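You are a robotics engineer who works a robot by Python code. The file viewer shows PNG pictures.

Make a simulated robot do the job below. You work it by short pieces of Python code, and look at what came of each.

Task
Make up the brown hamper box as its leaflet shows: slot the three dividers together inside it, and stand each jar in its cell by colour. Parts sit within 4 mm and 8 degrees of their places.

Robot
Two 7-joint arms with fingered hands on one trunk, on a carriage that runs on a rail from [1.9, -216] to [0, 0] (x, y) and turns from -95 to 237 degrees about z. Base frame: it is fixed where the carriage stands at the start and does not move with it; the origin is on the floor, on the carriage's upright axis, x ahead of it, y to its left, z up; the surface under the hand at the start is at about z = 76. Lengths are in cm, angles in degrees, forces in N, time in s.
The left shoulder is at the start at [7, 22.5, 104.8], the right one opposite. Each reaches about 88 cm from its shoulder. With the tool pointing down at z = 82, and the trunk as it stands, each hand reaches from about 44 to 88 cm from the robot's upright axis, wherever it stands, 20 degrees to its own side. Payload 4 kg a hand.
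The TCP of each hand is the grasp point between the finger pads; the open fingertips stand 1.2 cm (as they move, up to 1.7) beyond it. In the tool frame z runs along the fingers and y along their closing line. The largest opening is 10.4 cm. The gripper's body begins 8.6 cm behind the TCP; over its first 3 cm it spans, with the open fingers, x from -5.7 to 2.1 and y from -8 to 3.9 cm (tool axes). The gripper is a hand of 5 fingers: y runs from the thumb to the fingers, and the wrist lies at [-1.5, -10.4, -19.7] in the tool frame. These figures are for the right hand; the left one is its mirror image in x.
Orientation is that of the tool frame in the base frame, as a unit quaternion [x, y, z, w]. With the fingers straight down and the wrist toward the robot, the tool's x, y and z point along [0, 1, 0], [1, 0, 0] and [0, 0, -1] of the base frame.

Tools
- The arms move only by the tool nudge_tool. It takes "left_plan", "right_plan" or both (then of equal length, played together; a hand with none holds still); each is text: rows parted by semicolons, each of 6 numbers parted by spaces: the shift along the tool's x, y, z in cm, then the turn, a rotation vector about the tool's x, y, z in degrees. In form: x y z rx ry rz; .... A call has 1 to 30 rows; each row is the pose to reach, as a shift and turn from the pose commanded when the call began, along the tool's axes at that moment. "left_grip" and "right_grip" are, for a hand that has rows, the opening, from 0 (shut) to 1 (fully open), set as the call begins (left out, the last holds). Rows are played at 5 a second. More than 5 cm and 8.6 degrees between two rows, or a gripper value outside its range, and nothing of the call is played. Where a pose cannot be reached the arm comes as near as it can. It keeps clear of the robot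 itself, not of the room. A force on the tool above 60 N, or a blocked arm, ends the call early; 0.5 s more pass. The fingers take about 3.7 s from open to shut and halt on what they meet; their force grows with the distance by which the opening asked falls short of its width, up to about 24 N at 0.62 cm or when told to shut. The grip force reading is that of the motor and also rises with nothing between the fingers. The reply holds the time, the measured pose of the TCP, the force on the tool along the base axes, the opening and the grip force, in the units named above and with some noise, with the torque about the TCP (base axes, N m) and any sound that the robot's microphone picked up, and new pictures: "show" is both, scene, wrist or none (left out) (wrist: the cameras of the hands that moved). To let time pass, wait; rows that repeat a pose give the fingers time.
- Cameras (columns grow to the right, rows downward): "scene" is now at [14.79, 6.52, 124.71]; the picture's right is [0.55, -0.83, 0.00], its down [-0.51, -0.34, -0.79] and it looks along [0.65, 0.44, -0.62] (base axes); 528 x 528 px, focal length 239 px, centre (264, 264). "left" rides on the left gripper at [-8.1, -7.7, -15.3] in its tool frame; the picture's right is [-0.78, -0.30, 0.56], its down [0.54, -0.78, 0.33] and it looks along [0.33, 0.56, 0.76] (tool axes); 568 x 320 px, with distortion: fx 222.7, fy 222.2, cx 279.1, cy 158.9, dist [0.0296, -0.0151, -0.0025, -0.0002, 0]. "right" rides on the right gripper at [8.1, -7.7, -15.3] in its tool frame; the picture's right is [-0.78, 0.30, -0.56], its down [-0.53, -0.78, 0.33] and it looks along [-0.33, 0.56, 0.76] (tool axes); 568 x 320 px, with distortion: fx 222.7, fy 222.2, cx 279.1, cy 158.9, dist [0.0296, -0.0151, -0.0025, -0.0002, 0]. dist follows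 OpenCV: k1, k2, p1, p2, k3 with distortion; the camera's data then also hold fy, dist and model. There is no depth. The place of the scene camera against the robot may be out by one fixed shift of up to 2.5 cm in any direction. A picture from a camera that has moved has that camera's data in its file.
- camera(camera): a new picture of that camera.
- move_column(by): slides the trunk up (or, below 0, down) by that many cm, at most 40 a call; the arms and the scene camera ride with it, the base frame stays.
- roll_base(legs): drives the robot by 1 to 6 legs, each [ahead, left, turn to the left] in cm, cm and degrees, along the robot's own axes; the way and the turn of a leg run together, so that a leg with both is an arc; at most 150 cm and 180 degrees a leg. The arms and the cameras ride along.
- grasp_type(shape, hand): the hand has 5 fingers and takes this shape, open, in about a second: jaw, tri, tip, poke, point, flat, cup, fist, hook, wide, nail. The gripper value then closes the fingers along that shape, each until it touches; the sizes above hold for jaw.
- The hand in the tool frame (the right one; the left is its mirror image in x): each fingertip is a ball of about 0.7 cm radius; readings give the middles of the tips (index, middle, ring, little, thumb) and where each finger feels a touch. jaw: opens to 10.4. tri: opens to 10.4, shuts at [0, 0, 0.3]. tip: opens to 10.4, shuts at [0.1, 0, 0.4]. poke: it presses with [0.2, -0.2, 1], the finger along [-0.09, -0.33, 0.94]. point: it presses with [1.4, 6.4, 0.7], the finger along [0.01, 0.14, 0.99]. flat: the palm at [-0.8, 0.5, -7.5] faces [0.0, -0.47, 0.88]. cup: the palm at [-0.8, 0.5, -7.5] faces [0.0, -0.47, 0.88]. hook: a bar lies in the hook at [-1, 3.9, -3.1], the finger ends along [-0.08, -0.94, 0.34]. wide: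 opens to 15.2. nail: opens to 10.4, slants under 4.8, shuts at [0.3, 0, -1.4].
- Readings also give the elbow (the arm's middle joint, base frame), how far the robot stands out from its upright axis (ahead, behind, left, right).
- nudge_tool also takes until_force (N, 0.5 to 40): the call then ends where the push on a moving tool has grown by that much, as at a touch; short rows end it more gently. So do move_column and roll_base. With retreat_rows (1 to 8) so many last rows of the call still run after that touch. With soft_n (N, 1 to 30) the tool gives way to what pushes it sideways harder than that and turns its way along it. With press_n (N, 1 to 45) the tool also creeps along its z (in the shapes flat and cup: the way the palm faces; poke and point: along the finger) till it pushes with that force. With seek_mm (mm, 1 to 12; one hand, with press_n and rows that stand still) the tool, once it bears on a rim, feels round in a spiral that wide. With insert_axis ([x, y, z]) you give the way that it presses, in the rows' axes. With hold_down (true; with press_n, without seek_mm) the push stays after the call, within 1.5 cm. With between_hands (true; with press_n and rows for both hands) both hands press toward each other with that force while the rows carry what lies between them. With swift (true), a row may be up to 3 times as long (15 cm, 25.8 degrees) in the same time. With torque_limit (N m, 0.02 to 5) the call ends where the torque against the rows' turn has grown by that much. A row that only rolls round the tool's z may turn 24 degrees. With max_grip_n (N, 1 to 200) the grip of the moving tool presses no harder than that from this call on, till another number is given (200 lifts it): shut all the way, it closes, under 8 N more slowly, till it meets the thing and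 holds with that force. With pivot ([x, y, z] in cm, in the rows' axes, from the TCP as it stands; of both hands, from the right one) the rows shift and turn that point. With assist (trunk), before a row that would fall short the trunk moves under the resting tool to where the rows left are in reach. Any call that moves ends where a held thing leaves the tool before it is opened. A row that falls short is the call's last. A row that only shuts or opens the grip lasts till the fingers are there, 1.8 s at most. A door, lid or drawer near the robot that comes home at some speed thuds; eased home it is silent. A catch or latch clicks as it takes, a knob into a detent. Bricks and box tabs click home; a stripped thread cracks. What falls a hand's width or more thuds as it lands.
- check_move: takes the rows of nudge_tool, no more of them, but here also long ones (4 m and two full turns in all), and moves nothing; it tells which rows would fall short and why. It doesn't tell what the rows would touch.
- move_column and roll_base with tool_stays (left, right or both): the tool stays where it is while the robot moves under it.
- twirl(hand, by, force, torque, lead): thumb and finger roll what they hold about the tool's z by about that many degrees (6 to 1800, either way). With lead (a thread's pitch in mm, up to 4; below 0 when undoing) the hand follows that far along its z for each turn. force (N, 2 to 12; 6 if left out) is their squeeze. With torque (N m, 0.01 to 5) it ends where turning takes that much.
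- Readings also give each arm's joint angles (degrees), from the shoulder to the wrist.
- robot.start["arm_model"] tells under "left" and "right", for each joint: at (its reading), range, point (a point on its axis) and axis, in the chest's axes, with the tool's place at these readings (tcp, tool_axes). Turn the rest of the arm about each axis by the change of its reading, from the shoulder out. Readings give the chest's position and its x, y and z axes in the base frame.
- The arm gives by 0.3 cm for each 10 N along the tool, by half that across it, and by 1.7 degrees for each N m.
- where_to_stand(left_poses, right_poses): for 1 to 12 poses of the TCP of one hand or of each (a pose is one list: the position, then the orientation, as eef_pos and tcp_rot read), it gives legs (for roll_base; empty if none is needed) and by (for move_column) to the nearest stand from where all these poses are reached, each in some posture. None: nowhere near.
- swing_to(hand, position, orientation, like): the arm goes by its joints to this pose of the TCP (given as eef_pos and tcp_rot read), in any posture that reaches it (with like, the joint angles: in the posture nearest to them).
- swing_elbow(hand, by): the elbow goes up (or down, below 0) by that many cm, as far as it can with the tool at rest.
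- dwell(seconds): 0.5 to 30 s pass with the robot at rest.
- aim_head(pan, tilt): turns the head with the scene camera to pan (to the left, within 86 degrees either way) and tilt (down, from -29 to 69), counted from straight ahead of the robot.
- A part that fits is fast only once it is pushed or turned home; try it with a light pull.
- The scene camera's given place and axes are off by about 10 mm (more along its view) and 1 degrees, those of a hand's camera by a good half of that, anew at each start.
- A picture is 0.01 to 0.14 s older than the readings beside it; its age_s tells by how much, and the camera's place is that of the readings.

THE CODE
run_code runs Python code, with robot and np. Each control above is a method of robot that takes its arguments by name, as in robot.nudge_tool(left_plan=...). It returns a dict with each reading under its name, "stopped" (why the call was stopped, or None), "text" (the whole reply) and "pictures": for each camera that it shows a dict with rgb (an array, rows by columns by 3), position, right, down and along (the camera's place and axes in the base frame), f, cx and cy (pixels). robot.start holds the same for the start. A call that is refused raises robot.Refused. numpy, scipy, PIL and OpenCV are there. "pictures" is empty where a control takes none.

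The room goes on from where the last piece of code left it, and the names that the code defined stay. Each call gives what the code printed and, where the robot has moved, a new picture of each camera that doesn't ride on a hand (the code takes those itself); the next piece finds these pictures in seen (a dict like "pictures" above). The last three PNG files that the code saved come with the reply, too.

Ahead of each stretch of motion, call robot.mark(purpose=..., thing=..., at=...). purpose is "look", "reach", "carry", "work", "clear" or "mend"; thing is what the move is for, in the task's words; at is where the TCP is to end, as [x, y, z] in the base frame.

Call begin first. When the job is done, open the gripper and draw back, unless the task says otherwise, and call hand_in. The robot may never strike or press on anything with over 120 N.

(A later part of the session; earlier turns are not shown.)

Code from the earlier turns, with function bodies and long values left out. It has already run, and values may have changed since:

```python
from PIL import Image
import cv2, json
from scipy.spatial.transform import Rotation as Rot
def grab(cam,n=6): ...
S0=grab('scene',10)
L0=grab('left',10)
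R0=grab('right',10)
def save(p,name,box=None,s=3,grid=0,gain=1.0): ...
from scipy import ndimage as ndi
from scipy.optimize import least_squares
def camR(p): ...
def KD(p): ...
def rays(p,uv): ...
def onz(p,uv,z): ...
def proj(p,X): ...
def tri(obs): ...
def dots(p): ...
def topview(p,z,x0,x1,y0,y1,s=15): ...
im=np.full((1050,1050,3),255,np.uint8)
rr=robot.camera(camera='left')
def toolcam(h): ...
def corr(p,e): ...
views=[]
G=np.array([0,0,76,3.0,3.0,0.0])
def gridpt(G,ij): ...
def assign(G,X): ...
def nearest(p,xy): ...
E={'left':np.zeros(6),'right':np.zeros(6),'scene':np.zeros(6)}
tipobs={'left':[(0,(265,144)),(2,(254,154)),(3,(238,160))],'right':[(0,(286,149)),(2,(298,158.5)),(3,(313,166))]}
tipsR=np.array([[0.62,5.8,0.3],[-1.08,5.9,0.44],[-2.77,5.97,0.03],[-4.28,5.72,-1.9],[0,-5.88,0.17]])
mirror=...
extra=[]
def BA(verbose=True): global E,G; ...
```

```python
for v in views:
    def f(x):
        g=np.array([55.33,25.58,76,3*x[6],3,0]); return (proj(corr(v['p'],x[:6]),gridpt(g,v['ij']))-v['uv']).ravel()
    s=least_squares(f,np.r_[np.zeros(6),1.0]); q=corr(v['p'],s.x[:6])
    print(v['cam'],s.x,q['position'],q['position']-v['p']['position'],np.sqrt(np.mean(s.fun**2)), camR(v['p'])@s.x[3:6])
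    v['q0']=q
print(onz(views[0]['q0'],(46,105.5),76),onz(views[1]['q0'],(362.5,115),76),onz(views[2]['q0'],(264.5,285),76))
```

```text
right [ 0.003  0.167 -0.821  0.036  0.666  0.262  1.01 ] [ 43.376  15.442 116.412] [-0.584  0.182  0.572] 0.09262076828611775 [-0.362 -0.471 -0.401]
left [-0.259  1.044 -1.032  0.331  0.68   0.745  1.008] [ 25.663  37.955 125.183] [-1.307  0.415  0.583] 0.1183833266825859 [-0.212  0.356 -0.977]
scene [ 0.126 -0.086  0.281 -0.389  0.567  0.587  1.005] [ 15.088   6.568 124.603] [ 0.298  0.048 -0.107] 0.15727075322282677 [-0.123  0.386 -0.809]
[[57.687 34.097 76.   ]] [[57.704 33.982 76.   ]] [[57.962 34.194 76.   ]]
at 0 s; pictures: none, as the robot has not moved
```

```python
tipobs={'left':[(0,(265,144)),(1,(254,154)),(2,(238,160))],'right':[(0,(286,149)),(1,(298,158.5)),(2,(313,166))]}
BA()
Rq,Lq,Sq=[v['q'] for v in views]
pts={
'box FL':[(Sq,(193.3,280.5)),(Lq,(326.8,186))],
'box BL':[(Sq,(231.5,264.6)),(Lq,(322.7,136.7))],
'box BR':[(Sq,(266.8,301.2)),(Lq,(408,112.4)),(Rq,(34.8,166))],
'box FR':[(Sq,(223.3,324.3)),(Lq,(423.6,170.3))],
'box in floor BL':[(Sq,(232.7,277)),(Lq,(331,144.6))],
'box bot FR':[(Sq,(226,337.3)),(Lq,(425.3,177.8))],
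'long top L':[(Sq,(270.6,240)),(Lq,(305,86))],
'long top R':[(Sq,(303.3,267)),(Lq,(370.3,60.3)),(Rq,(142.5,88))],
'long bot R':[(Lq,(374,73)),(Rq,(138,103))],
's1 top L':[(Sq,(252.6,254.8)),(Lq,(320,110.8)),(Rq,(7,24))],
's1 top R':[(Sq,(268.6,270)),(Lq,(355.6,99)),(Rq,(51,81))],
's1 sh R':[(Sq,(270.8,275.3)),(Lq,(362.5,100)),(Rq,(58.5,94.5))],
's1 bot R':[(Sq,(271,283)),(Lq,(365.3,108)),(Rq,(62,105.5))],
's2 top L':[(Sq,(265,250.2)),(Lq,(319.3,95.3)),(Rq,(49.5,19.5))],
's2 top R':[(Sq,(281.5,264.7)),(Lq,(354,82.8)),(Rq,(90.3,72.5))],
's2 sh R':[(Sq,(283.7,270)),(Lq,(360.5,84)),(Rq,(96.3,85.5))],
's2 bot R':[(Sq,(283.6,277)),(Lq,(364,92)),(Rq,(97.3,96))],
'jar G back':[(Sq,(308.7,281)),(Lq,(406.8,55.7)),(Rq,(144.4,130))],
}
P3={}
for k,o in pts.items():
    X,e=tri(o); P3[k]=X; print(k,X,e)
```

```text
right 87 rms 0.1 [ 0.008 -0.011 -0.007  0.017  0.018 -0.   ]
left 141 rms 0.12 [ 0.01   0.01   0.005 -0.007  0.029  0.011]
scene 105 rms 0.16 [ 0.001 -0.     0.001 -0.003  0.004  0.003]
G [56.087 25.332 75.941  3.005  2.981  0.409] [0.235 0.07  0.352 0.018 0.017 0.169]
left [ 0.103  0.207 -0.477  0.111  0.503  0.423] [0.089 0.097 0.219 0.143 0.125 0.15 ]
right [ 0.349 -0.263  0.103  0.258  0.394 -0.028] [0.089 0.096 0.236 0.154 0.145 0.15 ]
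scene [ 0.929 -0.181  0.983 -0.322  0.371  0.261] [0.17  0.177 0.21  0.127 0.179 0.151]
box FL [45.391 48.212 80.662] [[-0.1, 0.1], [-0.0, -0.2]]
box BL [56.211 43.709 80.979] [[0.2, -0.2], [0.1, 0.3]]
box BR [49.841 27.461 80.854] [[0.2, 0.1], [-0.2, -0.0], [-0.6, 0.2]]
box FR [38.741 31.841 80.896] [[-0.1, 0.0], [-0.0, -0.1]]
box in floor BL [55.988 43.578 76.382] [[0.1, -0.1], [0.1, 0.2]]
box bot FR [38.794 31.799 75.945] [[-0.2, 0.2], [-0.1, -0.4]]
long top L [73.147 41.    81.165] [[-0.0, 0.1], [-0.0, -0.1]]
long top R [66.38  25.732 81.066] [[0.1, 0.1], [-0.2, -0.2], [-0.4, 0.1]]
long bot R [66.24  25.911 76.611] [[0.1, 0.0], [0.0, -0.1]]
s1 top L [63.105 41.127 81.171] [[0.1, 0.2], [-0.3, -0.3], [-0.6, 0.3]]
s1 top R [59.604 33.196 81.24 ] [[-0.0, 0.2], [-0.1, -0.3], [-0.4, -0.1]]
s1 sh R [59.021 32.081 80.182] [[0.0, 0.4], [0.0, -0.3], [-0.6, -0.6]]
s1 bot R [59.213 32.251 76.879] [[-0.6, 0.7], [-0.1, -0.9], [-0.1, -0.4]]
s2 top L [67.206 39.274 81.244] [[0.2, -0.0], [-0.2, -0.1], [-0.4, 0.3]]
s2 top R [63.656 31.356 81.28 ] [[0.0, 0.1], [-0.1, -0.1], [-0.2, 0.1]]
s2 sh R [63.125 30.266 80.105] [[0.0, 0.2], [0.1, -0.1], [-0.4, -0.6]]
s2 bot R [63.156 30.297 77.174] [[-0.4, 0.8], [-0.3, -1.0], [-0.4, -0.3]]
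jar G back [59.495 21.214 83.198] [[-0.2, 0.2], [-0.0, -0.3], [0.1, -0.1]]
at 0 s; pictures: none, as the robot has not moved
```

```python
def dirv(a): a=np.radians(a); return np.array([np.cos(a),np.sin(a),0.])
ez=np.array([0,0,1.])
def planeview(p,o,eu,ev,u0,u1,v0,v1,s=50,gain=1.3,ticks=True):
    us=np.arange(u0,u1,1/s); vs=np.arange(v1,v0,-1/s)
    U,V=np.meshgrid(us,vs); P=np.array(o)+U.reshape(-1,1)*eu+V.reshape(-1,1)*ev
    uv=proj(p,P).astype(np.float32).reshape(U.shape+(2,))
    im=np.ascontiguousarray(np.clip(gain*cv2.remap(np.asarray(p['rgb'],np.float32),uv[...,0],uv[...,1],cv2.INTER_CUBIC),0,255).astype(np.uint8))
    if ticks:
        for u in range(int(np.ceil(u0)),int(u1)+1):
            x=int(round((u-u0)*s)); cv2.putText(im,str(u),(x-6,12),0,0.4,(255,255,0),1)
            for v in range(int(np.ceil(v0)),int(v1)+1):
                cv2.circle(im,(x,int(round((v1-v)*s))),1,(255,0,255),-1)
        for v in range(int(np.ceil(v0)),int(v1)+1): cv2.putText(im,str(v),(2,int((v1-v)*s)+4),0,0.4,(255,255,0),1)
    return im
cL=(P3['long top L']+P3['long top R'])/2; cL[2]=0; print(cL)
er=dirv(-23.9-90)
Image.fromarray(np.vstack([planeview(q,cL,er,ez,-10,10,75.5,86,50) for q in (Lq,Rq)])).save('a.png')
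c1=cL-dirv(-23.9)*9.2
Image.fromarray(np.vstack([planeview(q,c1,er,ez,-8,8,75.5,83,50) for q in (Lq,Rq,Sq)])).save('b.png')
save(S0,'c.png',(130,215,370,365),5,grid=10)
def label(p,uv,r=9):
    a=np.asarray(p['rgb']); u,v=int(uv[0]),int(uv[1]); u0=max(u-r,0); v0=max(v-r,0)
    w=a[v0:v+r+1,u0:u+r+1].min(-1); m=(w>0.62*w.max()).astype(np.uint8)
    m=ndi.binary_fill_holes(ndi.binary_closing(m)); lab,n=ndi.label(m); k=np.argmax(np.bincount(lab.ravel())[1:])+1
    h=cv2.convexHull(np.argwhere(lab==k)[:,::-1].astype(np.int32)); M=cv2.moments(h)
    return (u0+M['m10']/M['m00'],v0+M['m01']/M['m00'])
jo={'Rl':[(Sq,(151,273),7),(Lq,(297,228),8)],'Yn':[(Sq,(190,251),7),(Lq,(281,175),8)],'Gb':[(Sq,(308,281),8),(Lq,(407,56),10),(Rq,(144,130),14)],
'Gf':[(Sq,(265,328),9),(Lq,(469,121),12)],'Rr':[(Sq,(340,317),9),(Lq,(492,32),13),(Rq,(190,206),13)]}
J={}
for k,o in jo.items():
    X,e=tri([(q,label(q,uv,r)) for q,uv,r in o]); J[k]=X; print(k,X,e)
J['Yf']=onz(Sq,(208,229.7),83.2)[0]; print(J['Yf'])
```

```text
[69.764 33.366  0.   ]
Rl [39.759 57.134 83.198] [[-0.1, 0.0], [-0.0, -0.1]]
Yn [52.444 56.258 83.097] [[-0.0, 0.0], [-0.0, -0.0]]
Gb [59.471 21.217 83.229] [[-0.0, 0.1], [-0.0, -0.1], [-0.1, -0.0]]
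Gf [41.582 22.715 83.145] [[-0.0, 0.0], [-0.0, -0.0]]
Rr [53.026 10.65  83.164] [[-0.1, -0.0], [-0.2, 0.0], [0.2, 0.2]]
[64.34  60.335 83.2  ]
at 0 s; pictures: a.png, b.png, c.png
```

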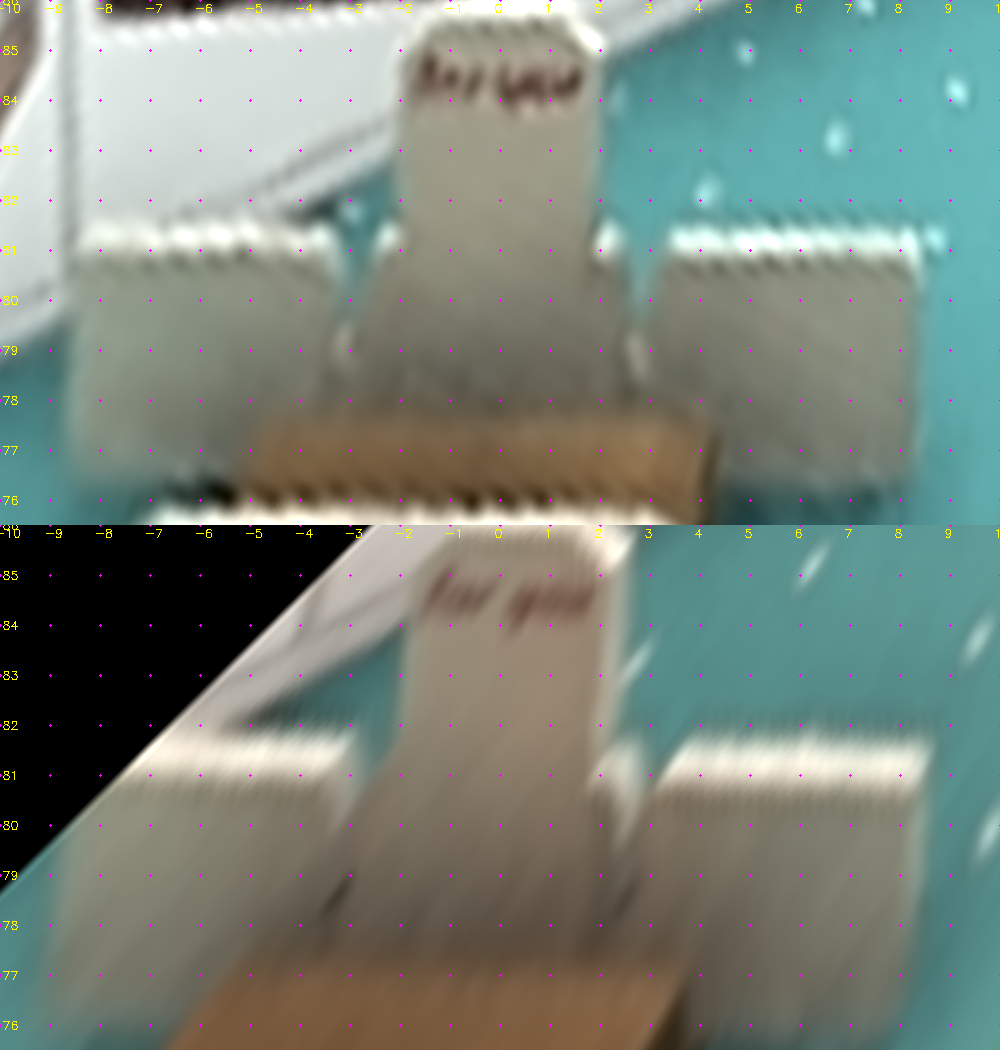

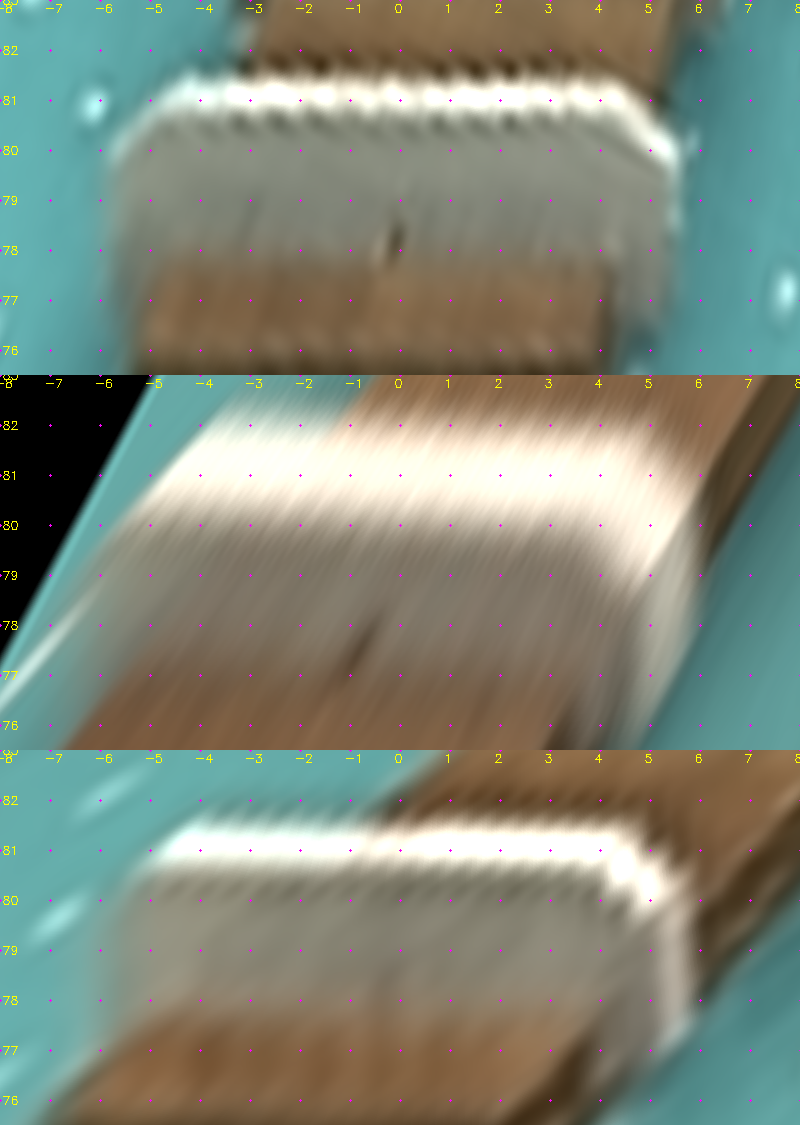

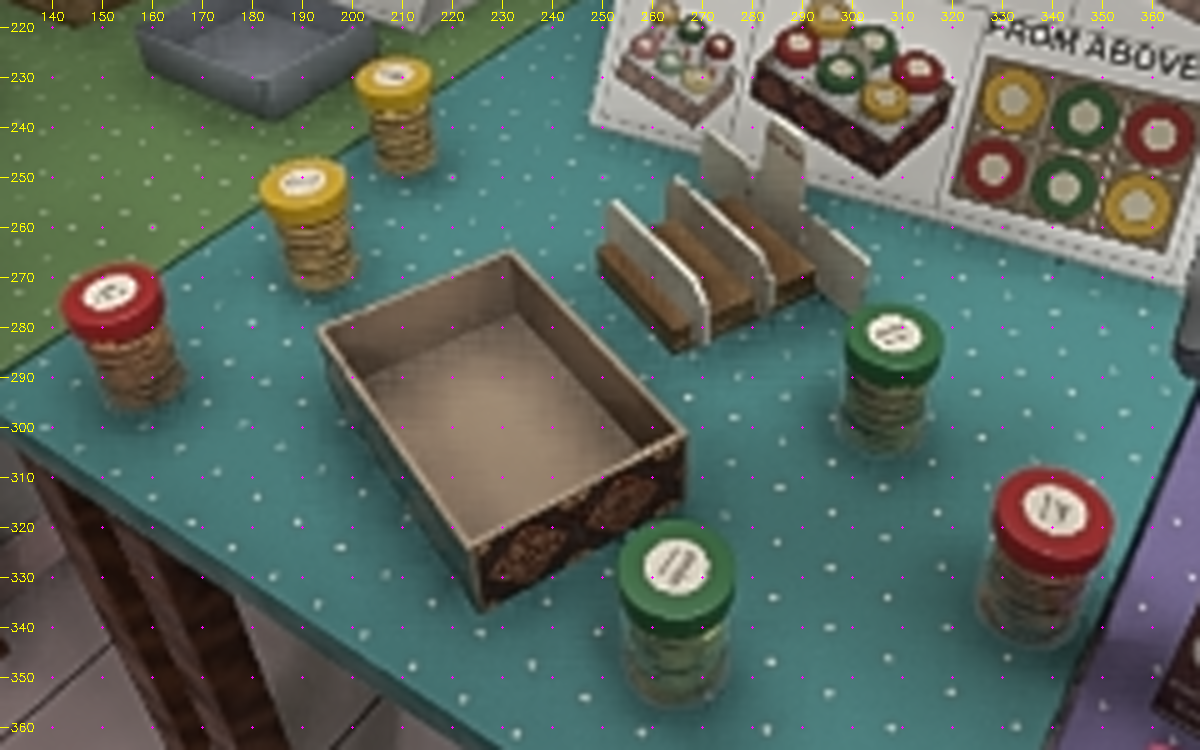

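```python
from scipy.spatial.transform import Slerp
from scipy.interpolate import PchipInterpolator
state=dict(robot.start)
def Rdown(yaw,pitch=0,roll=0):
    y=dirv(yaw); x=dirv(yaw+90); M=np.array([x,y,[0,0,-1.]]).T
    return Rot.from_matrix(M)*Rot.from_rotvec(np.radians([pitch,roll,0]))
def pose(h): return np.array(state[h+'_eef_pos'],float),Rot.from_quat(state[h+'_tcp_rot'])
cmd={h:pose(h) for h in ('left','right')}
def rows(h,poses,base=None):
    p0,r0=base or cmd[h]
    return '; '.join(' '.join('%.3f'%v for v in np.r_[r0.inv().apply(np.array(p,float)-p0),(r0.inv()*r).as_rotvec(degrees=True)]) for p,r in poses)
def chk(h,poses):
    r=robot.check_move(**{h+'_plan':rows(h,poses)}); print(h,r['text']); return r
AM=robot.start['arm_model']
def fk(h,q):
    m=AM[h]; R=np.eye(3); t=np.zeros(3); pts=[]
    for i in range(7):
        a=np.array(m['axis'][i]); a=a/np.linalg.norm(a); c=np.array(m['point'][i]); pts.append(R@c+t)
        Ri=cv2.Rodrigues(a*np.radians(q[i]-m['at'][i]))[0]; t=t+R@(c-Ri@c); R=R@Ri
    C=np.array(state['chest axes']).T; o=np.array(state['chest position'])
    return C@(R@np.array(m['tcp'])+t)+o, Rot.from_matrix(C@R@np.array(m['tool_axes']).T), np.array(pts)@C.T+o
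def ik(h,p,r,q0):
    lo,hi=np.array(AM[h]['range']).T
    def f(q):
        a,b,_=fk(h,q); return np.r_[a-p,(r.inv()*b).as_rotvec(degrees=True)*0.3,(q-q0)*0.002]
    s=least_squares(f,np.clip(q0,lo+2.1,hi-2.1),bounds=(lo+2,hi-2)); return s.x,np.linalg.norm(s.fun[:6])
B=np.array([47.55,37.8,0]); ab=-22.1
for h,seq in (('left',[((69.8,33.4,92),-24),((69.8,33.4,84),-24),((47.5,37.8,90),-22),((47.5,37.8,84),-22),((62,39,80.5),-24),((52,40,88),-68),((50.5,39.6,88),-112),((50.5,39.6,80.5),-112),((62,39,80.5),-24),((52,40,88),22),((46.5,41,88),68),((46.5,41,80.5),68)]),
   ('right',[((60.5,35,88),-24),((60.5,35,80.5),-24),((64.5,33,80.5),-24),((50.5,39.6,88),68),((50.5,39.6,80.5),68),((49,31.5,83),20),((53,10.6,83),20)])):
    q=np.array(state[h+'_joint angles'])
    for p,a in seq:
        q,e=ik(h,np.array(p),Rdown(a),q); print(h,p,a,np.round(q),round(e,2),fk(h,q)[2][3])
    chk(h,[(p,Rdown(a)) for p,a in seq])
```

```text
left (69.8, 33.4, 92) -24 [ 77.  46. -53.  69.  75. -75.  -7.] 0.0 [ 31.617  45.759 100.439]
left (69.8, 33.4, 84) -24 [ 69.  47. -54.  70.  74. -67.  -8.] 0.0 [30.334 46.173 97.04 ]
left (47.5, 37.8, 90) -22 [ 65.  89. -56. 117.  89. -62.   7.] 0.0 [  9.648  56.516 104.956]
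left (47.5, 37.8, 84) -22 [ 60.  90. -62. 118.  84. -52.   8.] 0.0 [  9.283  56.541 104.721]
left (62, 39, 80.5) -24 [ 65.  65. -64.  85.  84. -56.  -7.] 0.0 [22.031 52.587 99.009]
left (52, 40, 88) -68 [ 66.  72. -54.  87. 113. -81. -56.] 0.0 [ 18.36   54.478 101.194]
left (50.5, 39.6, 88) -112 [  72.   61.  -56.   73.  114. -110.  -92.] 0.0 [ 24.7    51.342 100.308]
left (50.5, 39.6, 80.5) -112 [  64.   61.  -58.   73.  112. -102.  -98.] 0.0 [23.907 51.356 98.006]
left (62, 39, 80.5) -24 [ 57.  62. -51.  85.  79. -61.  -8.] 0.0 [22.074 51.988 96.595]
left (52, 40, 88) 22 [ 56.  76. -47. 117.  56. -83.  58.] 0.0 [ 15.962  55.159 100.647]
left (46.5, 41, 88) 68 [  77.   73.  -69.  122.   55. -113.  107.] 0.0 [ 18.92   54.424 102.825]
left (46.5, 41, 80.5) 68 [  69.   73.  -75.  122.   48. -105.  112.] 0.0 [ 18.426  54.441 101.076]
left every row is in reach
left fingertips at the last pose, as now bent (base frame): [[49.2, 46.1, 80.2], [47.7, 46.8, 80.1], [46.2, 47.6, 80.5], [44.7, 47.8, 82.4], [44.3, 35.5, 80.3]]
right (60.5, 35, 88) -24 [  91.  -21.  -90.   57. -127.   73.  -77.] 9.82 [ 38.109  -8.398 105.619]
right (60.5, 35, 80.5) -24 [  81.  -21.  -90.   56. -137.   70.  -76.] 9.91 [ 37.749  -8.398 100.143]
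right (64.5, 33, 80.5) -24 [  82.  -21.  -90.   50. -137.   68.  -80.] 9.54 [ 37.784  -8.398 100.377]
right (50.5, 39.6, 88) 68 [  91.  -21.  -90.   58. -100.   43. -164.] 4.73 [ 38.116  -8.398 105.216]
right (50.5, 39.6, 80.5) 68 [  80.  -21.  -90.   57. -110.   41. -164.] 4.84 [37.636 -8.398 99.469]
right (49, 31.5, 83) 20 [  85.  -21.  -90.   69. -130.   74. -105.] 1.81 [ 38.016  -8.398 102.406]
right (53, 10.6, 83) 20 [  87.   10.  -91.   98. -128.   77. -107.] 0.0 [ 40.887 -26.318 103.207]
right right hand would fall short: row 1, 2, 3, 4, 5, 6 (row 1: the arm would meet the robot's body; short by 15.4 cm and 11.0 degrees; another posture of the arm reaches the last pose; with assist the robot looks for a place from which the rows are in reach)
right fingertips at the last pose, as now bent (base frame): [[58.2, 13.2, 82.8], [58.9, 11.7, 82.7], [59.5, 10.1, 83.1], [59.8, 8.6, 85.0], [47.5, 8.7, 82.9]]
at 0 s; pictures: scene
```

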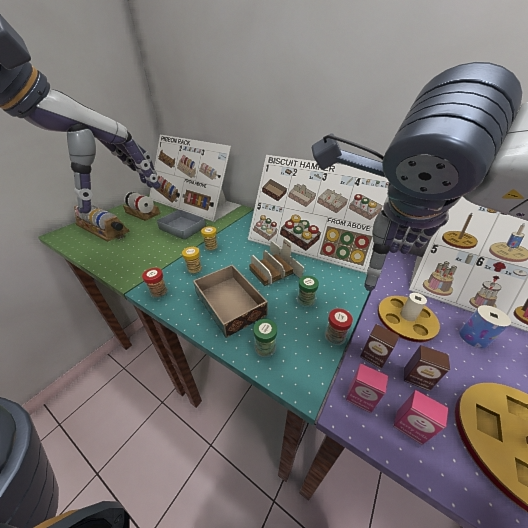

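```python
def upd(r,show=True,h='left'):
    for k,v in r.items():
        if k not in('pictures',): state[k]=v
    if show:
        p,q=pose(h); M=q.as_matrix()
        print('t',r.get('time'),'stop',r.get('stopped'),'pos',p,'yaw %.2f'%np.degrees(np.arctan2(M[1,1],M[0,1])),'z',M[:,2],'F',state[h+'_wrist_force'],'T',state[h+'_torque'],'w',state[h+'_gripper_width'],'gf',state[h+'_gripper_force'])
        known=set(robot.start.keys())
        for k in r:
            if k not in known: print('  ',k,r[k])
    return r
def path(h,wps,v=4.0,w=7.5,n=None,nmin=2):
    P=[cmd[h][0]]+[np.array(p,float) for p,_ in wps]; Rs=[cmd[h][1]]+[r for _,r in wps]
    rv=[np.zeros(3)]
    for r in Rs[1:]: rv.append((Rs[0].inv()*r).as_rotvec(degrees=True))
    P=np.array(P); rv=np.array(rv)
    d=np.maximum(np.linalg.norm(np.diff(P,axis=0),axis=1)/v,np.linalg.norm(np.diff(rv,axis=0),axis=1)/w)+1e-6
    s=np.r_[0,np.cumsum(d)]; f=PchipInterpolator(s,np.c_[P,rv])
    ss=np.linspace(0,s[-1],600); X=f(ss)
    L=np.r_[0,np.cumsum(np.maximum(np.linalg.norm(np.diff(X[:,:3],axis=0),axis=1)/v,np.linalg.norm(np.diff(X[:,3:],axis=0),axis=1)/w)+1e-9)]
    def prof(n):
        k=np.arange(n); a=np.minimum(1,np.minimum((k+0.8)/2.5,(n-k-0.3)/3.0)); return a
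    if n is None:
        n=nmin
        while prof(n).sum()<L[-1] and n<30: n+=1
    a=prof(n); t=np.cumsum(a)/a.sum()*L[-1]
    X=f(np.interp(t,L,ss))
    return [(x[:3],Rs[0]*Rot.from_rotvec(x[3:],degrees=True)) for x in X]
def go(wps,h='left',grip=None,v=4.0,w=7.5,n=None,nmin=2,other=None,**kw):
    ps=path(h,wps,v,w,n,nmin); a={h+'_plan':rows(h,ps)}
    if grip is not None: a[h+'_grip']=grip
    if other:
        po=path('right',other,n=len(ps)); a['right_plan']=rows('right',po)
    r=upd(robot.nudge_tool(**a,**kw),h=h)
    if other: cmd['right']=po[-1]
    if r['stopped'] or 'press_n' in kw or np.linalg.norm(pose(h)[0]-ps[-1][0])>0.3: cmd[h]=pose(h); print('  cmd reset; wanted',ps[-1][0])
    else: cmd[h]=ps[-1]
    return r
def grip(g,h='left',n=1,**kw):
    r=upd(robot.nudge_tool(**{h+'_plan':'; '.join(['0 0 0 0 0 0']*n),h+'_grip':g},**kw),h=h); print('  tips',state[h+'_fingertips']); return r
def look(cam='left',n=8,add=True):
    p=grab(cam,n); q=corr(p,E[cam]); D=dots(p); X=onz(q,D,G[2]); ij,e=assign(G,X)
    m=(e<0.6)&(X[:,1]>8.5)&(X[:,1]<66)
    v=dict(cam=cam,p=p,uv=D[m],ij=ij[m],tcp=pose('left'))
    for it in range(2):
        s=least_squares(lambda d:np.r_[((proj(corr(corr(p,d),E[cam]),gridpt(G,v['ij']))-v['uv'])/0.3).ravel(),d/np.array([.3,.3,.3,.5,.5,.5])],np.zeros(6),loss='soft_l1')
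        v['d']=s.x; v['q']=corr(corr(p,s.x),E[cam]); res=np.linalg.norm(proj(v['q'],gridpt(G,v['ij']))-v['uv'],axis=1)
        k=res<0.8; v['uv']=v['uv'][k]; v['ij']=v['ij'][k]
    print(cam,'dots',len(D),len(v['uv']),'d',s.x,'rms %.2f'%np.sqrt(np.mean(res[k]**2)))
    if add: views.append(v)
    return v
robot.mark(purpose='reach',thing='long divider',at=[69.75,33.4,83.8])
r=upd(robot.grasp_type(shape='tri',hand='left')); print(r['text'])
r=go([((69.75,33.4,89.5),Rdown(-23.9))],grip=0.35)
print(r['text'])
V1=look(); VR1=look('right',add=False)
save(V1['p'],'l.png',None,2); save(VR1['p'],'r.png',(0,0,284,160),4)
```

```text
t 0.9 stop None pos [ 34.66  45.69 109.36] yaw 0.00 z [ 0.  0. -1.] F [-0.5, -0.3, -0.3] T [0.01, -0.01, -0.01] w 10.2 gf 0.0
time: 0.9
left_eef_pos: [34.66, 45.69, 109.36]
left_tcp_rot: [0.707, 0.707, 0.0, 0.0]
left_wrist_force: [-0.5, -0.3, -0.3]
left_torque: [0.01, -0.01, -0.01]
left_gripper_width: 10.2
left_gripper_force: 0.0
left_shape: tri
left_fingertips: [[-0.81, 5.81, 0.29], [0.9, 5.95, 0.38], [2.56, -0.92, -4.94], [3.64, -0.98, -5.51], [0.01, -5.86, 0.15]]
left_joint angles: [74.2, 102.1, -28.0, 115.5, 103.0, -94.5, 19.5]
left_elbow: [1.63, 55.83, 108.24]
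right_eef_pos: [51.54, 7.24, 100.55]
right_tcp_rot: [0.707, 0.707, 0.0, 0.001]
right_wrist_force: [-1.2, -0.4, -0.5]
right_torque: [-0.03, 0.03, 0.02]
right_gripper_width: 10.38
right_gripper_force: 0.1
right_shape: jaw
right_fingertips: [[0.61, 5.76, 0.3], [-1.04, 5.92, 0.44], [-2.79, 5.91, 0.06], [-4.27, 5.67, -1.89], [0.02, -5.89, 0.17]]
right_joint angles: [107.1, 8.9, -81.8, 96.4, -109.1, 96.8, -95.0]
right_elbow: [39.46, -25.85, 114.96]
trunk travel left (down, up): [-54.3, 39.7]
robot x, y, heading: [0.14, -0.21, -0.2]
stands out: [59.2, 22.8, 62.8, 238.1]
chest position: [0.09, 0.05, 104.91]
chest axes: [[1.0, 0.0, 0.0], [0.0, 1.0, 0.0], [0.0, 0.0, 1.0]]
head pan, tilt: [33.7, 38.2]
t 4.0 stop None pos [69.82 33.31 89.49] yaw -23.99 z [ 0.002  0.004 -1.   ] F [-0.4, -0.2, 0.8] T [0.04, -0.03, -0.01] w 3.41 gf 0.0
   left joints allow a turn about the tool's z of [50.0, -130.0]
time: 4.0
left_eef_pos: [69.82, 33.31, 89.49]
left_tcp_rot: [0.839, 0.545, 0.002, -0.001]
left_wrist_force: [-0.4, -0.2, 0.8]
left_torque: [0.04, -0.03, -0.01]
left_gripper_width: 3.41
left_gripper_force: 0.0
left_shape: tri
left_fingertips: [[-0.8, 2.45, 0.4], [0.8, 2.48, 0.46], [2.54, -0.76, -5.44], [3.58, -0.77, -6.14], [0.01, -2.6, 0.24]]
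left_joint angles: [70.7, 43.7, -45.4, 69.7, 69.8, -76.0, -8.4]
left_elbow: [31.68, 45.06, 97.49]
right_eef_pos: [51.55, 7.24, 100.55]
right_tcp_rot: [0.707, 0.707, 0.0, 0.001]
right_wrist_force: [0.4, 0.2, -0.4]
right_torque: [0.03, 0.02, 0.02]
right_gripper_width: 10.38
right_gripper_force: 0.0
right_shape: jaw
right_fingertips: [[0.61, 5.76, 0.3], [-1.04, 5.92, 0.44], [-2.79, 5.91, 0.06], [-4.27, 5.67, -1.89], [0.02, -5.89, 0.17]]
right_joint angles: [107.1, 8.8, -81.8, 96.4, -109.1, 96.9, -95.0]
right_elbow: [39.46, -25.85, 114.96]
left joints allow a turn about the tool's z of: [50.0, -130.0]
trunk travel left (down, up): [-54.3, 39.7]
robot x, y, heading: [0.14, -0.21, -0.2]
stands out: [76.1, 22.8, 52.7, 238.1]
chest position: [0.11, 0.05, 104.88]
chest axes: [[1.0, 0.0, -0.0002], [0.0, 1.0, 0.0], [0.0002, 0.0, 1.0]]
head pan, tilt: [33.7, 38.2]
left dots 67 67 d [ 0.007 -0.116 -0.021 -0.187  0.028  0.036] rms 0.19
right dots 87 87 d [ 0.022 -0.023 -0.016 -0.003  0.037 -0.006] rms 0.15
at 4 s; pictures: scene, l.png, r.png
```

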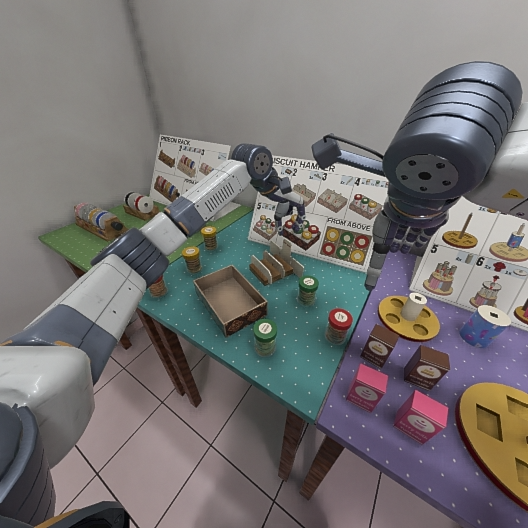

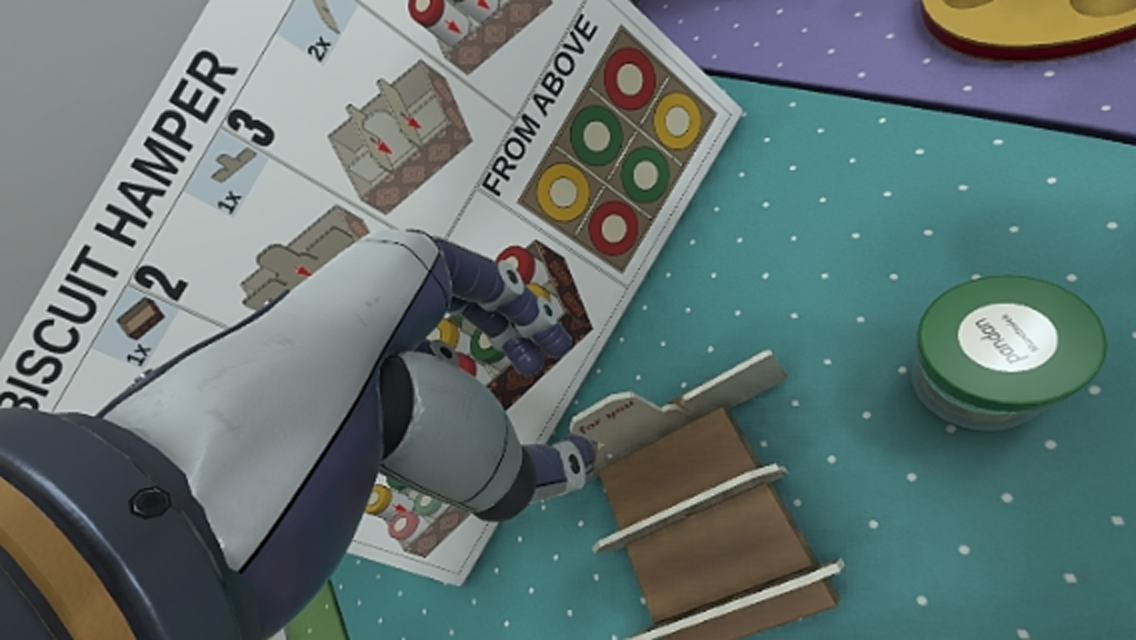

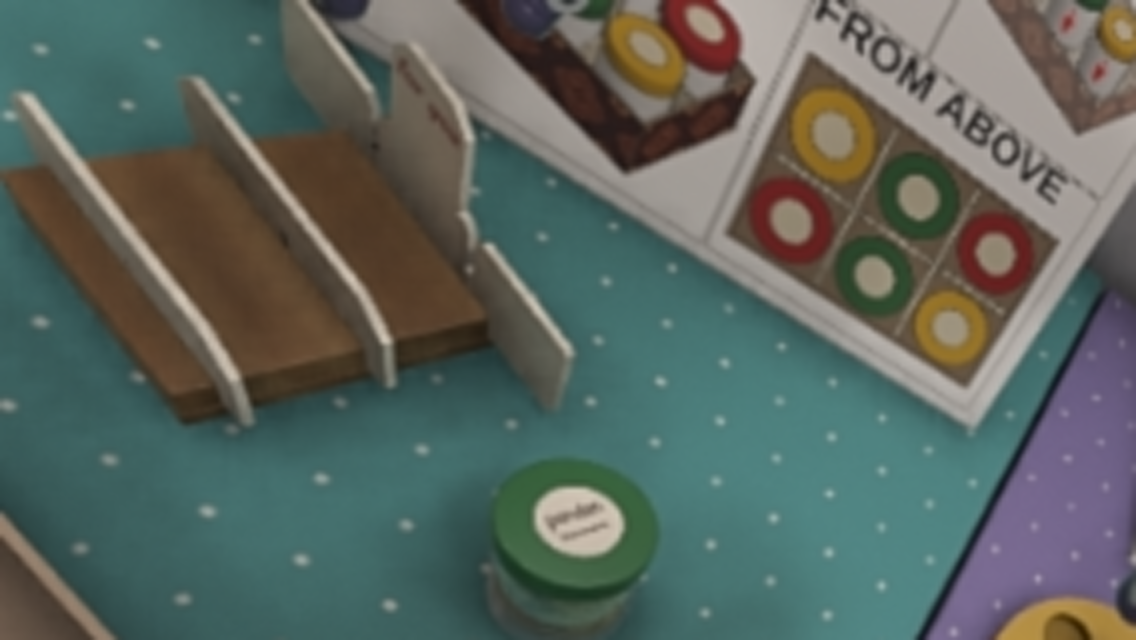

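```python
BA()
Rq,Lq,Sq=[v['q'] for v in views[:3]]
save(V1['p'],'l.png',(275,165,430,320),7,grid=10)
ef=dirv(-23.9)
c0=np.array([69.76,33.37,81.1])
Image.fromarray(np.hstack([planeview(q,c0,er,ef,-10,10,-12,3,36,1.1) for q in (V1['q'],Rq)])).save('a.png')
```

```text
right 87 rms 0.1 [ 0.005 -0.016 -0.007  0.025  0.012 -0.004]
left 141 rms 0.12 [0.014 0.025 0.012 0.043 0.031 0.01 ]
scene 105 rms 0.16 [ 0.001 -0.     0.001 -0.003  0.003  0.002]
left 67 rms 0.13 [-0.003 -0.017 -0.007 -0.052 -0.003 -0.001]
G [56.107 25.348 75.93   3.006  2.981  0.457] [0.164 0.05  0.205 0.007 0.007 0.128]
left [ 0.121  0.154 -0.48   0.011  0.475  0.401] [0.074 0.077 0.215 0.107 0.092 0.116]
right [ 0.334 -0.274  0.114  0.282  0.407 -0.056] [0.083 0.093 0.204 0.144 0.137 0.135]
scene [ 0.944 -0.175  1.009 -0.315  0.348  0.223] [0.149 0.148 0.193 0.127 0.155 0.135]
at 4 s; pictures: l.png, a.png
```

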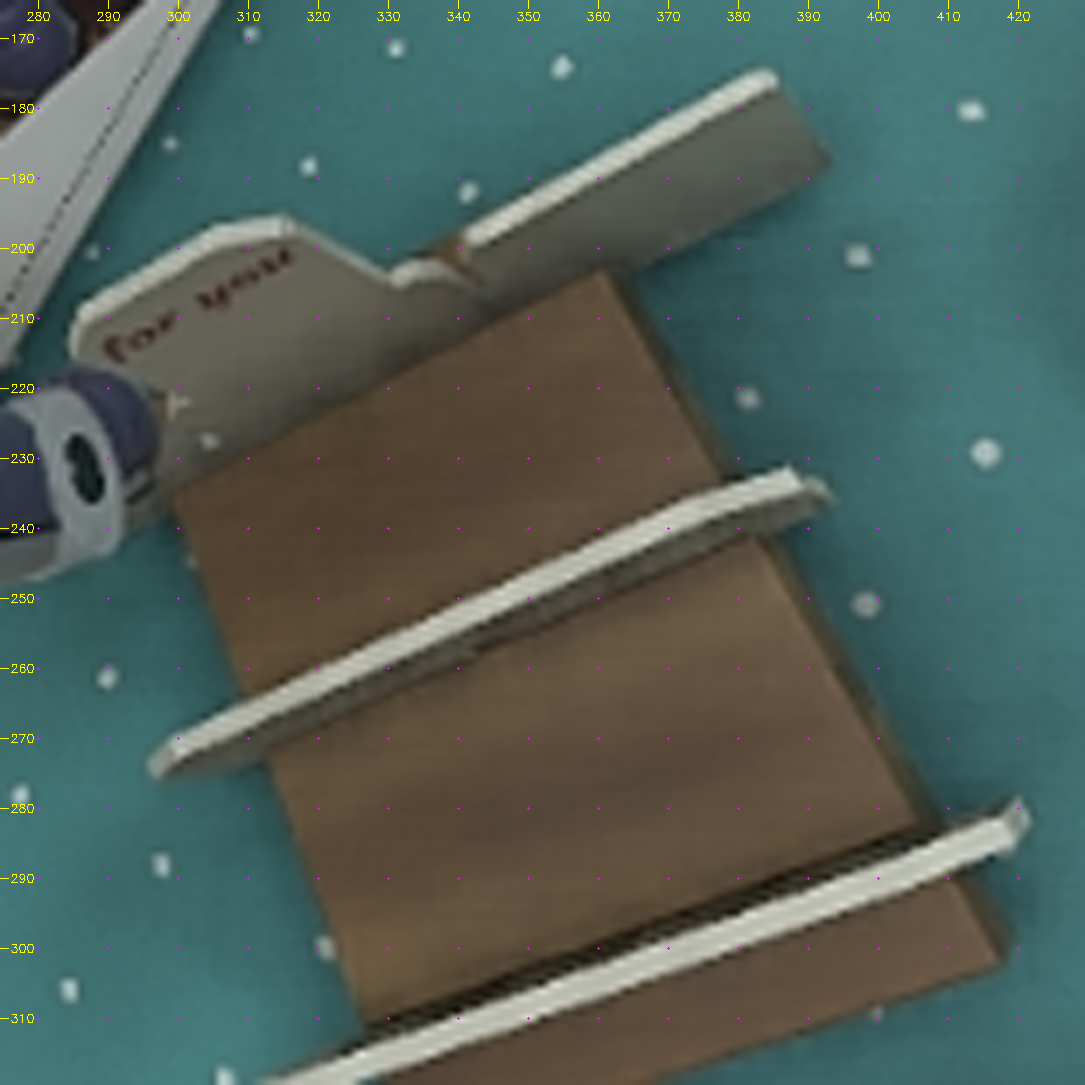

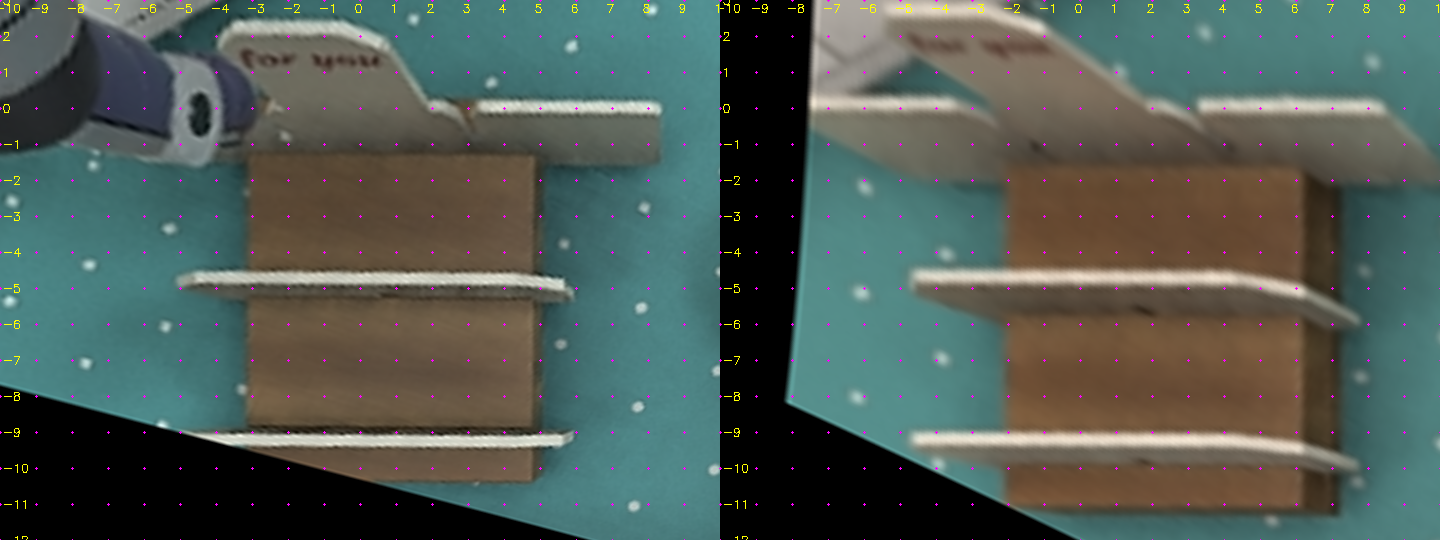

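```python
q1=V1['q']
for k,o in {
'long top R':[(Sq,(303.3,267)),(Lq,(370.3,60.3)),(Rq,(142.3,88)),(q1,(385.2,175.3))],
'long bot R front':[(Lq,(374,73)),(Rq,(137.3,103)),(q1,(393.6,187.3))],
'slot R outer':[(Rq,(121.5,60.5)),(q1,(341.2,199.2)),(Lq,(348,68.5))],
'tab top R':[(Rq,(114,23)),(q1,(305.5,198.2))],
'tab top L':[(Rq,(102.5,10.5)),(q1,(286.8,209))],
'tab sh R':[(Rq,(117.5,34.5)),(q1,(316.3,196.7))],
's2 sh R':[(Rq,(96.3,85.5)),(q1,(388.3,232.5)),(Lq,(360.5,84))],
's2 bot R':[(Rq,(97.3,96.5)),(q1,(393,235))],
's1 sh R':[(Rq,(58.5,94.5)),(q1,(419.3,283)),(Lq,(362.5,100))],
}.items():
    X,e=tri(o); print(k,X,'uv',np.round([(X-c0)@er,(X-c0)@ef],2),e)
def longpoly(L=8.38,H=4.7,T=9.3):
    r=[(L,0),(L,H),(3.35,H),(3.05,H-1.3),(3.05,H/2),(2.68,H/2),(2.68,H-1.3),(2.38,H),(1.95,H),(1.95,T-0.7),(1.1,T)]
    return r+[(-a,b) for a,b in r[::-1]]
def shortpoly(L=5.5,H=4.7):
    r=[(0.18,H/2),(0.18,1.3),(0.5,0),(L-0.5,0),(L,0.6),(L,H-1.15),(4.3,H)]
    return r+[(-a,b) for a,b in r[::-1]]
def platelines(poly,o,eu,ev,t=0.3):
    n=np.cross(eu,ev); P=np.array([o+a*eu+b*ev for a,b in poly]); out=[]
    for s in (-1,1):
        Q=P+s*n*t/2; out+=[(Q[i],Q[(i+1)%len(Q)]) for i in range(len(Q))]
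    return out
def overlay(q,lines,name=None,box=None,s=6,gain=1.2,pad=12):
    allp=proj(q,np.array(lines).reshape(-1,3)); H,W=q['rgb'].shape[:2]
    if box is None: box=[max(0,int(allp[:,0].min())-pad),max(0,int(allp[:,1].min())-pad),min(W,int(allp[:,0].max())+pad),min(H,int(allp[:,1].max())+pad)]
    a=np.asarray(q['rgb'],np.float32)[box[1]:box[3],box[0]:box[2]]*gain
    im=np.ascontiguousarray(np.clip(cv2.resize(a,None,fx=s,fy=s,interpolation=cv2.INTER_CUBIC),0,255).astype(np.uint8))
    for A,Bp in lines:
        n=max(2,int(np.linalg.norm(np.array(A)-Bp)/0.18))
        for u in proj(q,np.linspace(A,Bp,n)):
            x,y=(u-box[:2]+0.5)*s-0.5
            if 0<=x<im.shape[1]-2 and 0<=y<im.shape[0]-2: im[int(y):int(y)+2,int(x):int(x)+2]=(255,0,0)
    if name: Image.fromarray(im).save(name)
    return im
o=np.array([69.76,33.37,76.5])
ls=platelines(longpoly(),o,er,ez)+platelines(shortpoly(),o-4.65*ef,er,ez)+platelines(shortpoly(),o-9.2*ef,er,ez)
overlay(q1,ls,'a.png');overlay(Rq,ls,'b.png');
```

```text
long top R [66.356 25.752 81.094] uv [ 8.34 -0.03] [[0.1, 0.1], [-0.1, -0.2], [-0.3, 0.1], [-0.1, 0.1]]
long bot R front [66.104 25.931 76.787] uv [ 8.28 -0.33] [[0.3, -0.1], [0.2, -0.1], [-0.2, 0.6]]
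slot R outer [68.499 30.356 81.103] uv [3.27 0.07] [[-0.3, -0.2], [-0.0, -0.5], [0.1, 0.1]]
tab top R [69.255 32.042 86.322] uv [1.42 0.08] [[-0.6, 0.1], [-0.2, -0.7]]
tab top L [70.441 34.284 85.741] uv [-1.11  0.25] [[0.3, -0.0], [0.1, 0.3]]
tab sh R [69.16  31.463 84.879] uv [1.99 0.22] [[-0.3, 0.1], [-0.1, -0.4]]
s2 sh R [63.189 30.263 79.967] uv [ 5.5  -4.75] [[0.1, -0.2], [-0.3, 0.3], [0.3, 0.0]]
s2 bot R [63.194 30.287 76.949] uv [ 5.48 -4.75] [[0.1, -0.0], [0.0, 0.1]]
s1 sh R [59.048 32.083 80.04 ] uv [ 5.52 -9.27] [[-0.1, -0.1], [-0.5, 0.0], [0.2, -0.1]]
at 4 s; pictures: a.png, b.png
```

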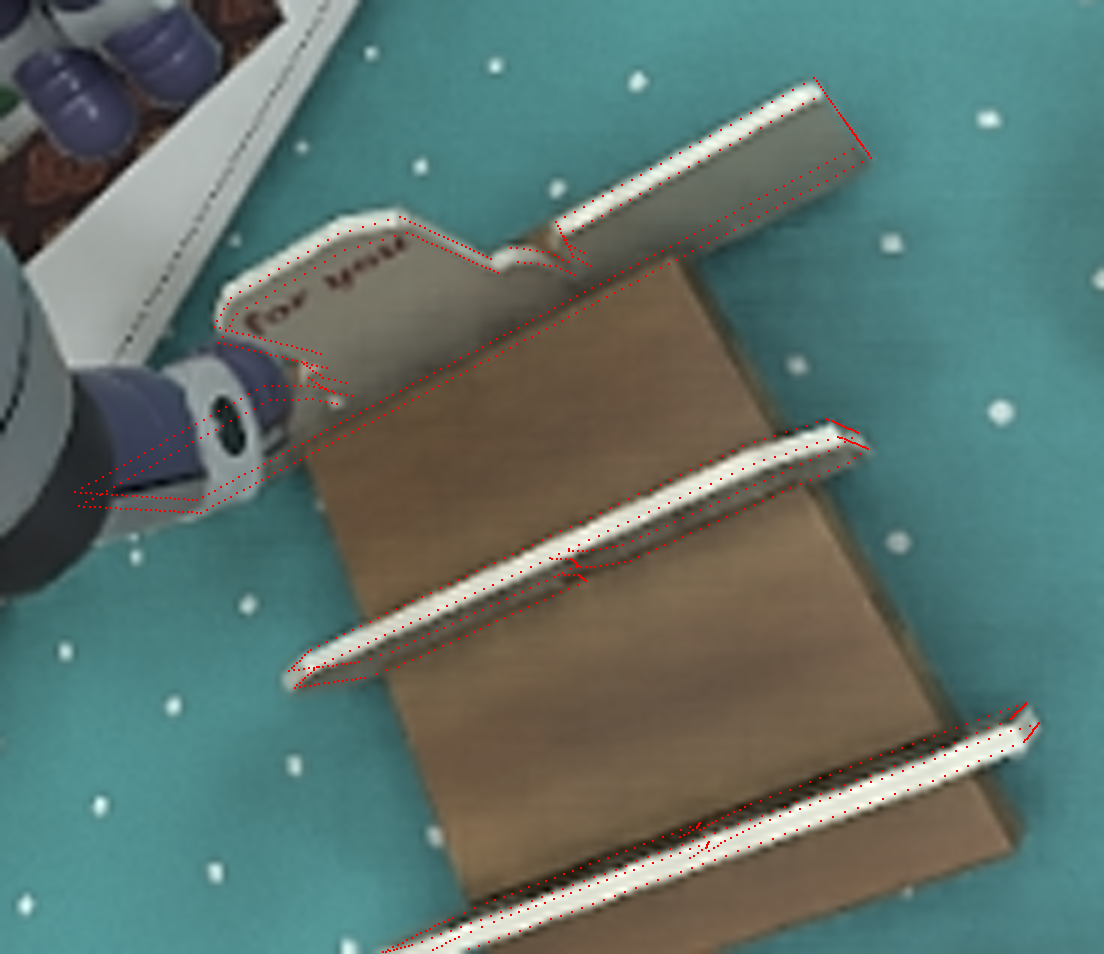

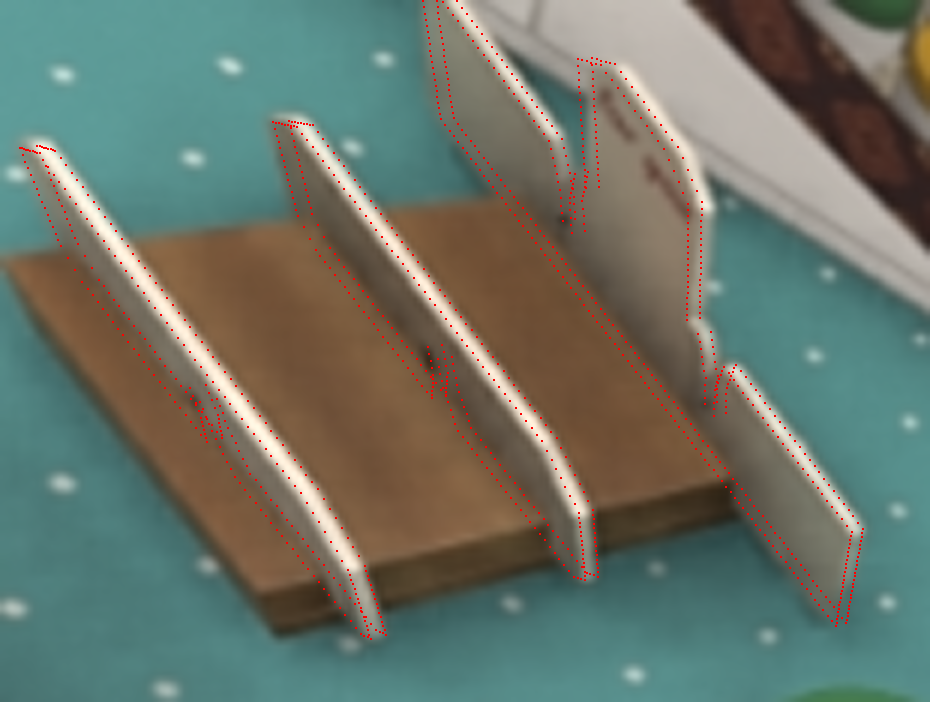

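```python
gL=np.array([69.76,33.37,83.9])+0.06*ef-0.03*er
r=go([(gL,Rdown(-23.9))],grip=0.25,v=2.0)
r=grip(0.0,max_grip_n=12)
V2=look(add=False); VR2=look('right',add=False)
ls=platelines(longpoly(),o,er,ez)
overlay(V2['q'],ls,'a.png');overlay(VR2['q'],ls,'b.png');
```

```text
t 5.6 stop None pos [69.82 33.38 83.97] yaw -23.99 z [ 0.005  0.003 -1.   ] F [0.3, -0.3, 0.6] T [-0.02, 0.0, 0.02] w 2.56 gf 0.1
   left joints allow a turn about the tool's z of [50.0, -140.0]
t 7.3 stop None pos [69.79 33.38 83.95] yaw -23.99 z [ 0.002  0.004 -1.   ] F [-1.2, -0.4, -1.1] T [-0.01, 0.01, -0.02] w 0.0 gf 12.1
   left_mean force [0.06, 0.04, 0.05]
   left_touch [[-0.79, 0.2, 0.28], [0.82, 0.29, 0.38], None, None, [-0.07, -0.15, 0.31]]
   right_mean force [0.06, 0.12, 0.21]
   left joints allow a turn about the tool's z of [50.0, -140.0]
  tips [[-0.77, 0.71, 0.41], [0.97, 0.54, 0.46], [2.4, -0.64, -6.06], [3.62, -0.77, -6.58], [-0.01, -0.63, 0.29]]
left dots 61 60 d [-0.105 -0.072  0.094  0.032  0.021 -0.043] rms 0.19
right dots 87 87 d [ 0.001 -0.03  -0.01   0.007  0.02  -0.024] rms 0.14
at 7 s; pictures: scene, a.png, b.png
```

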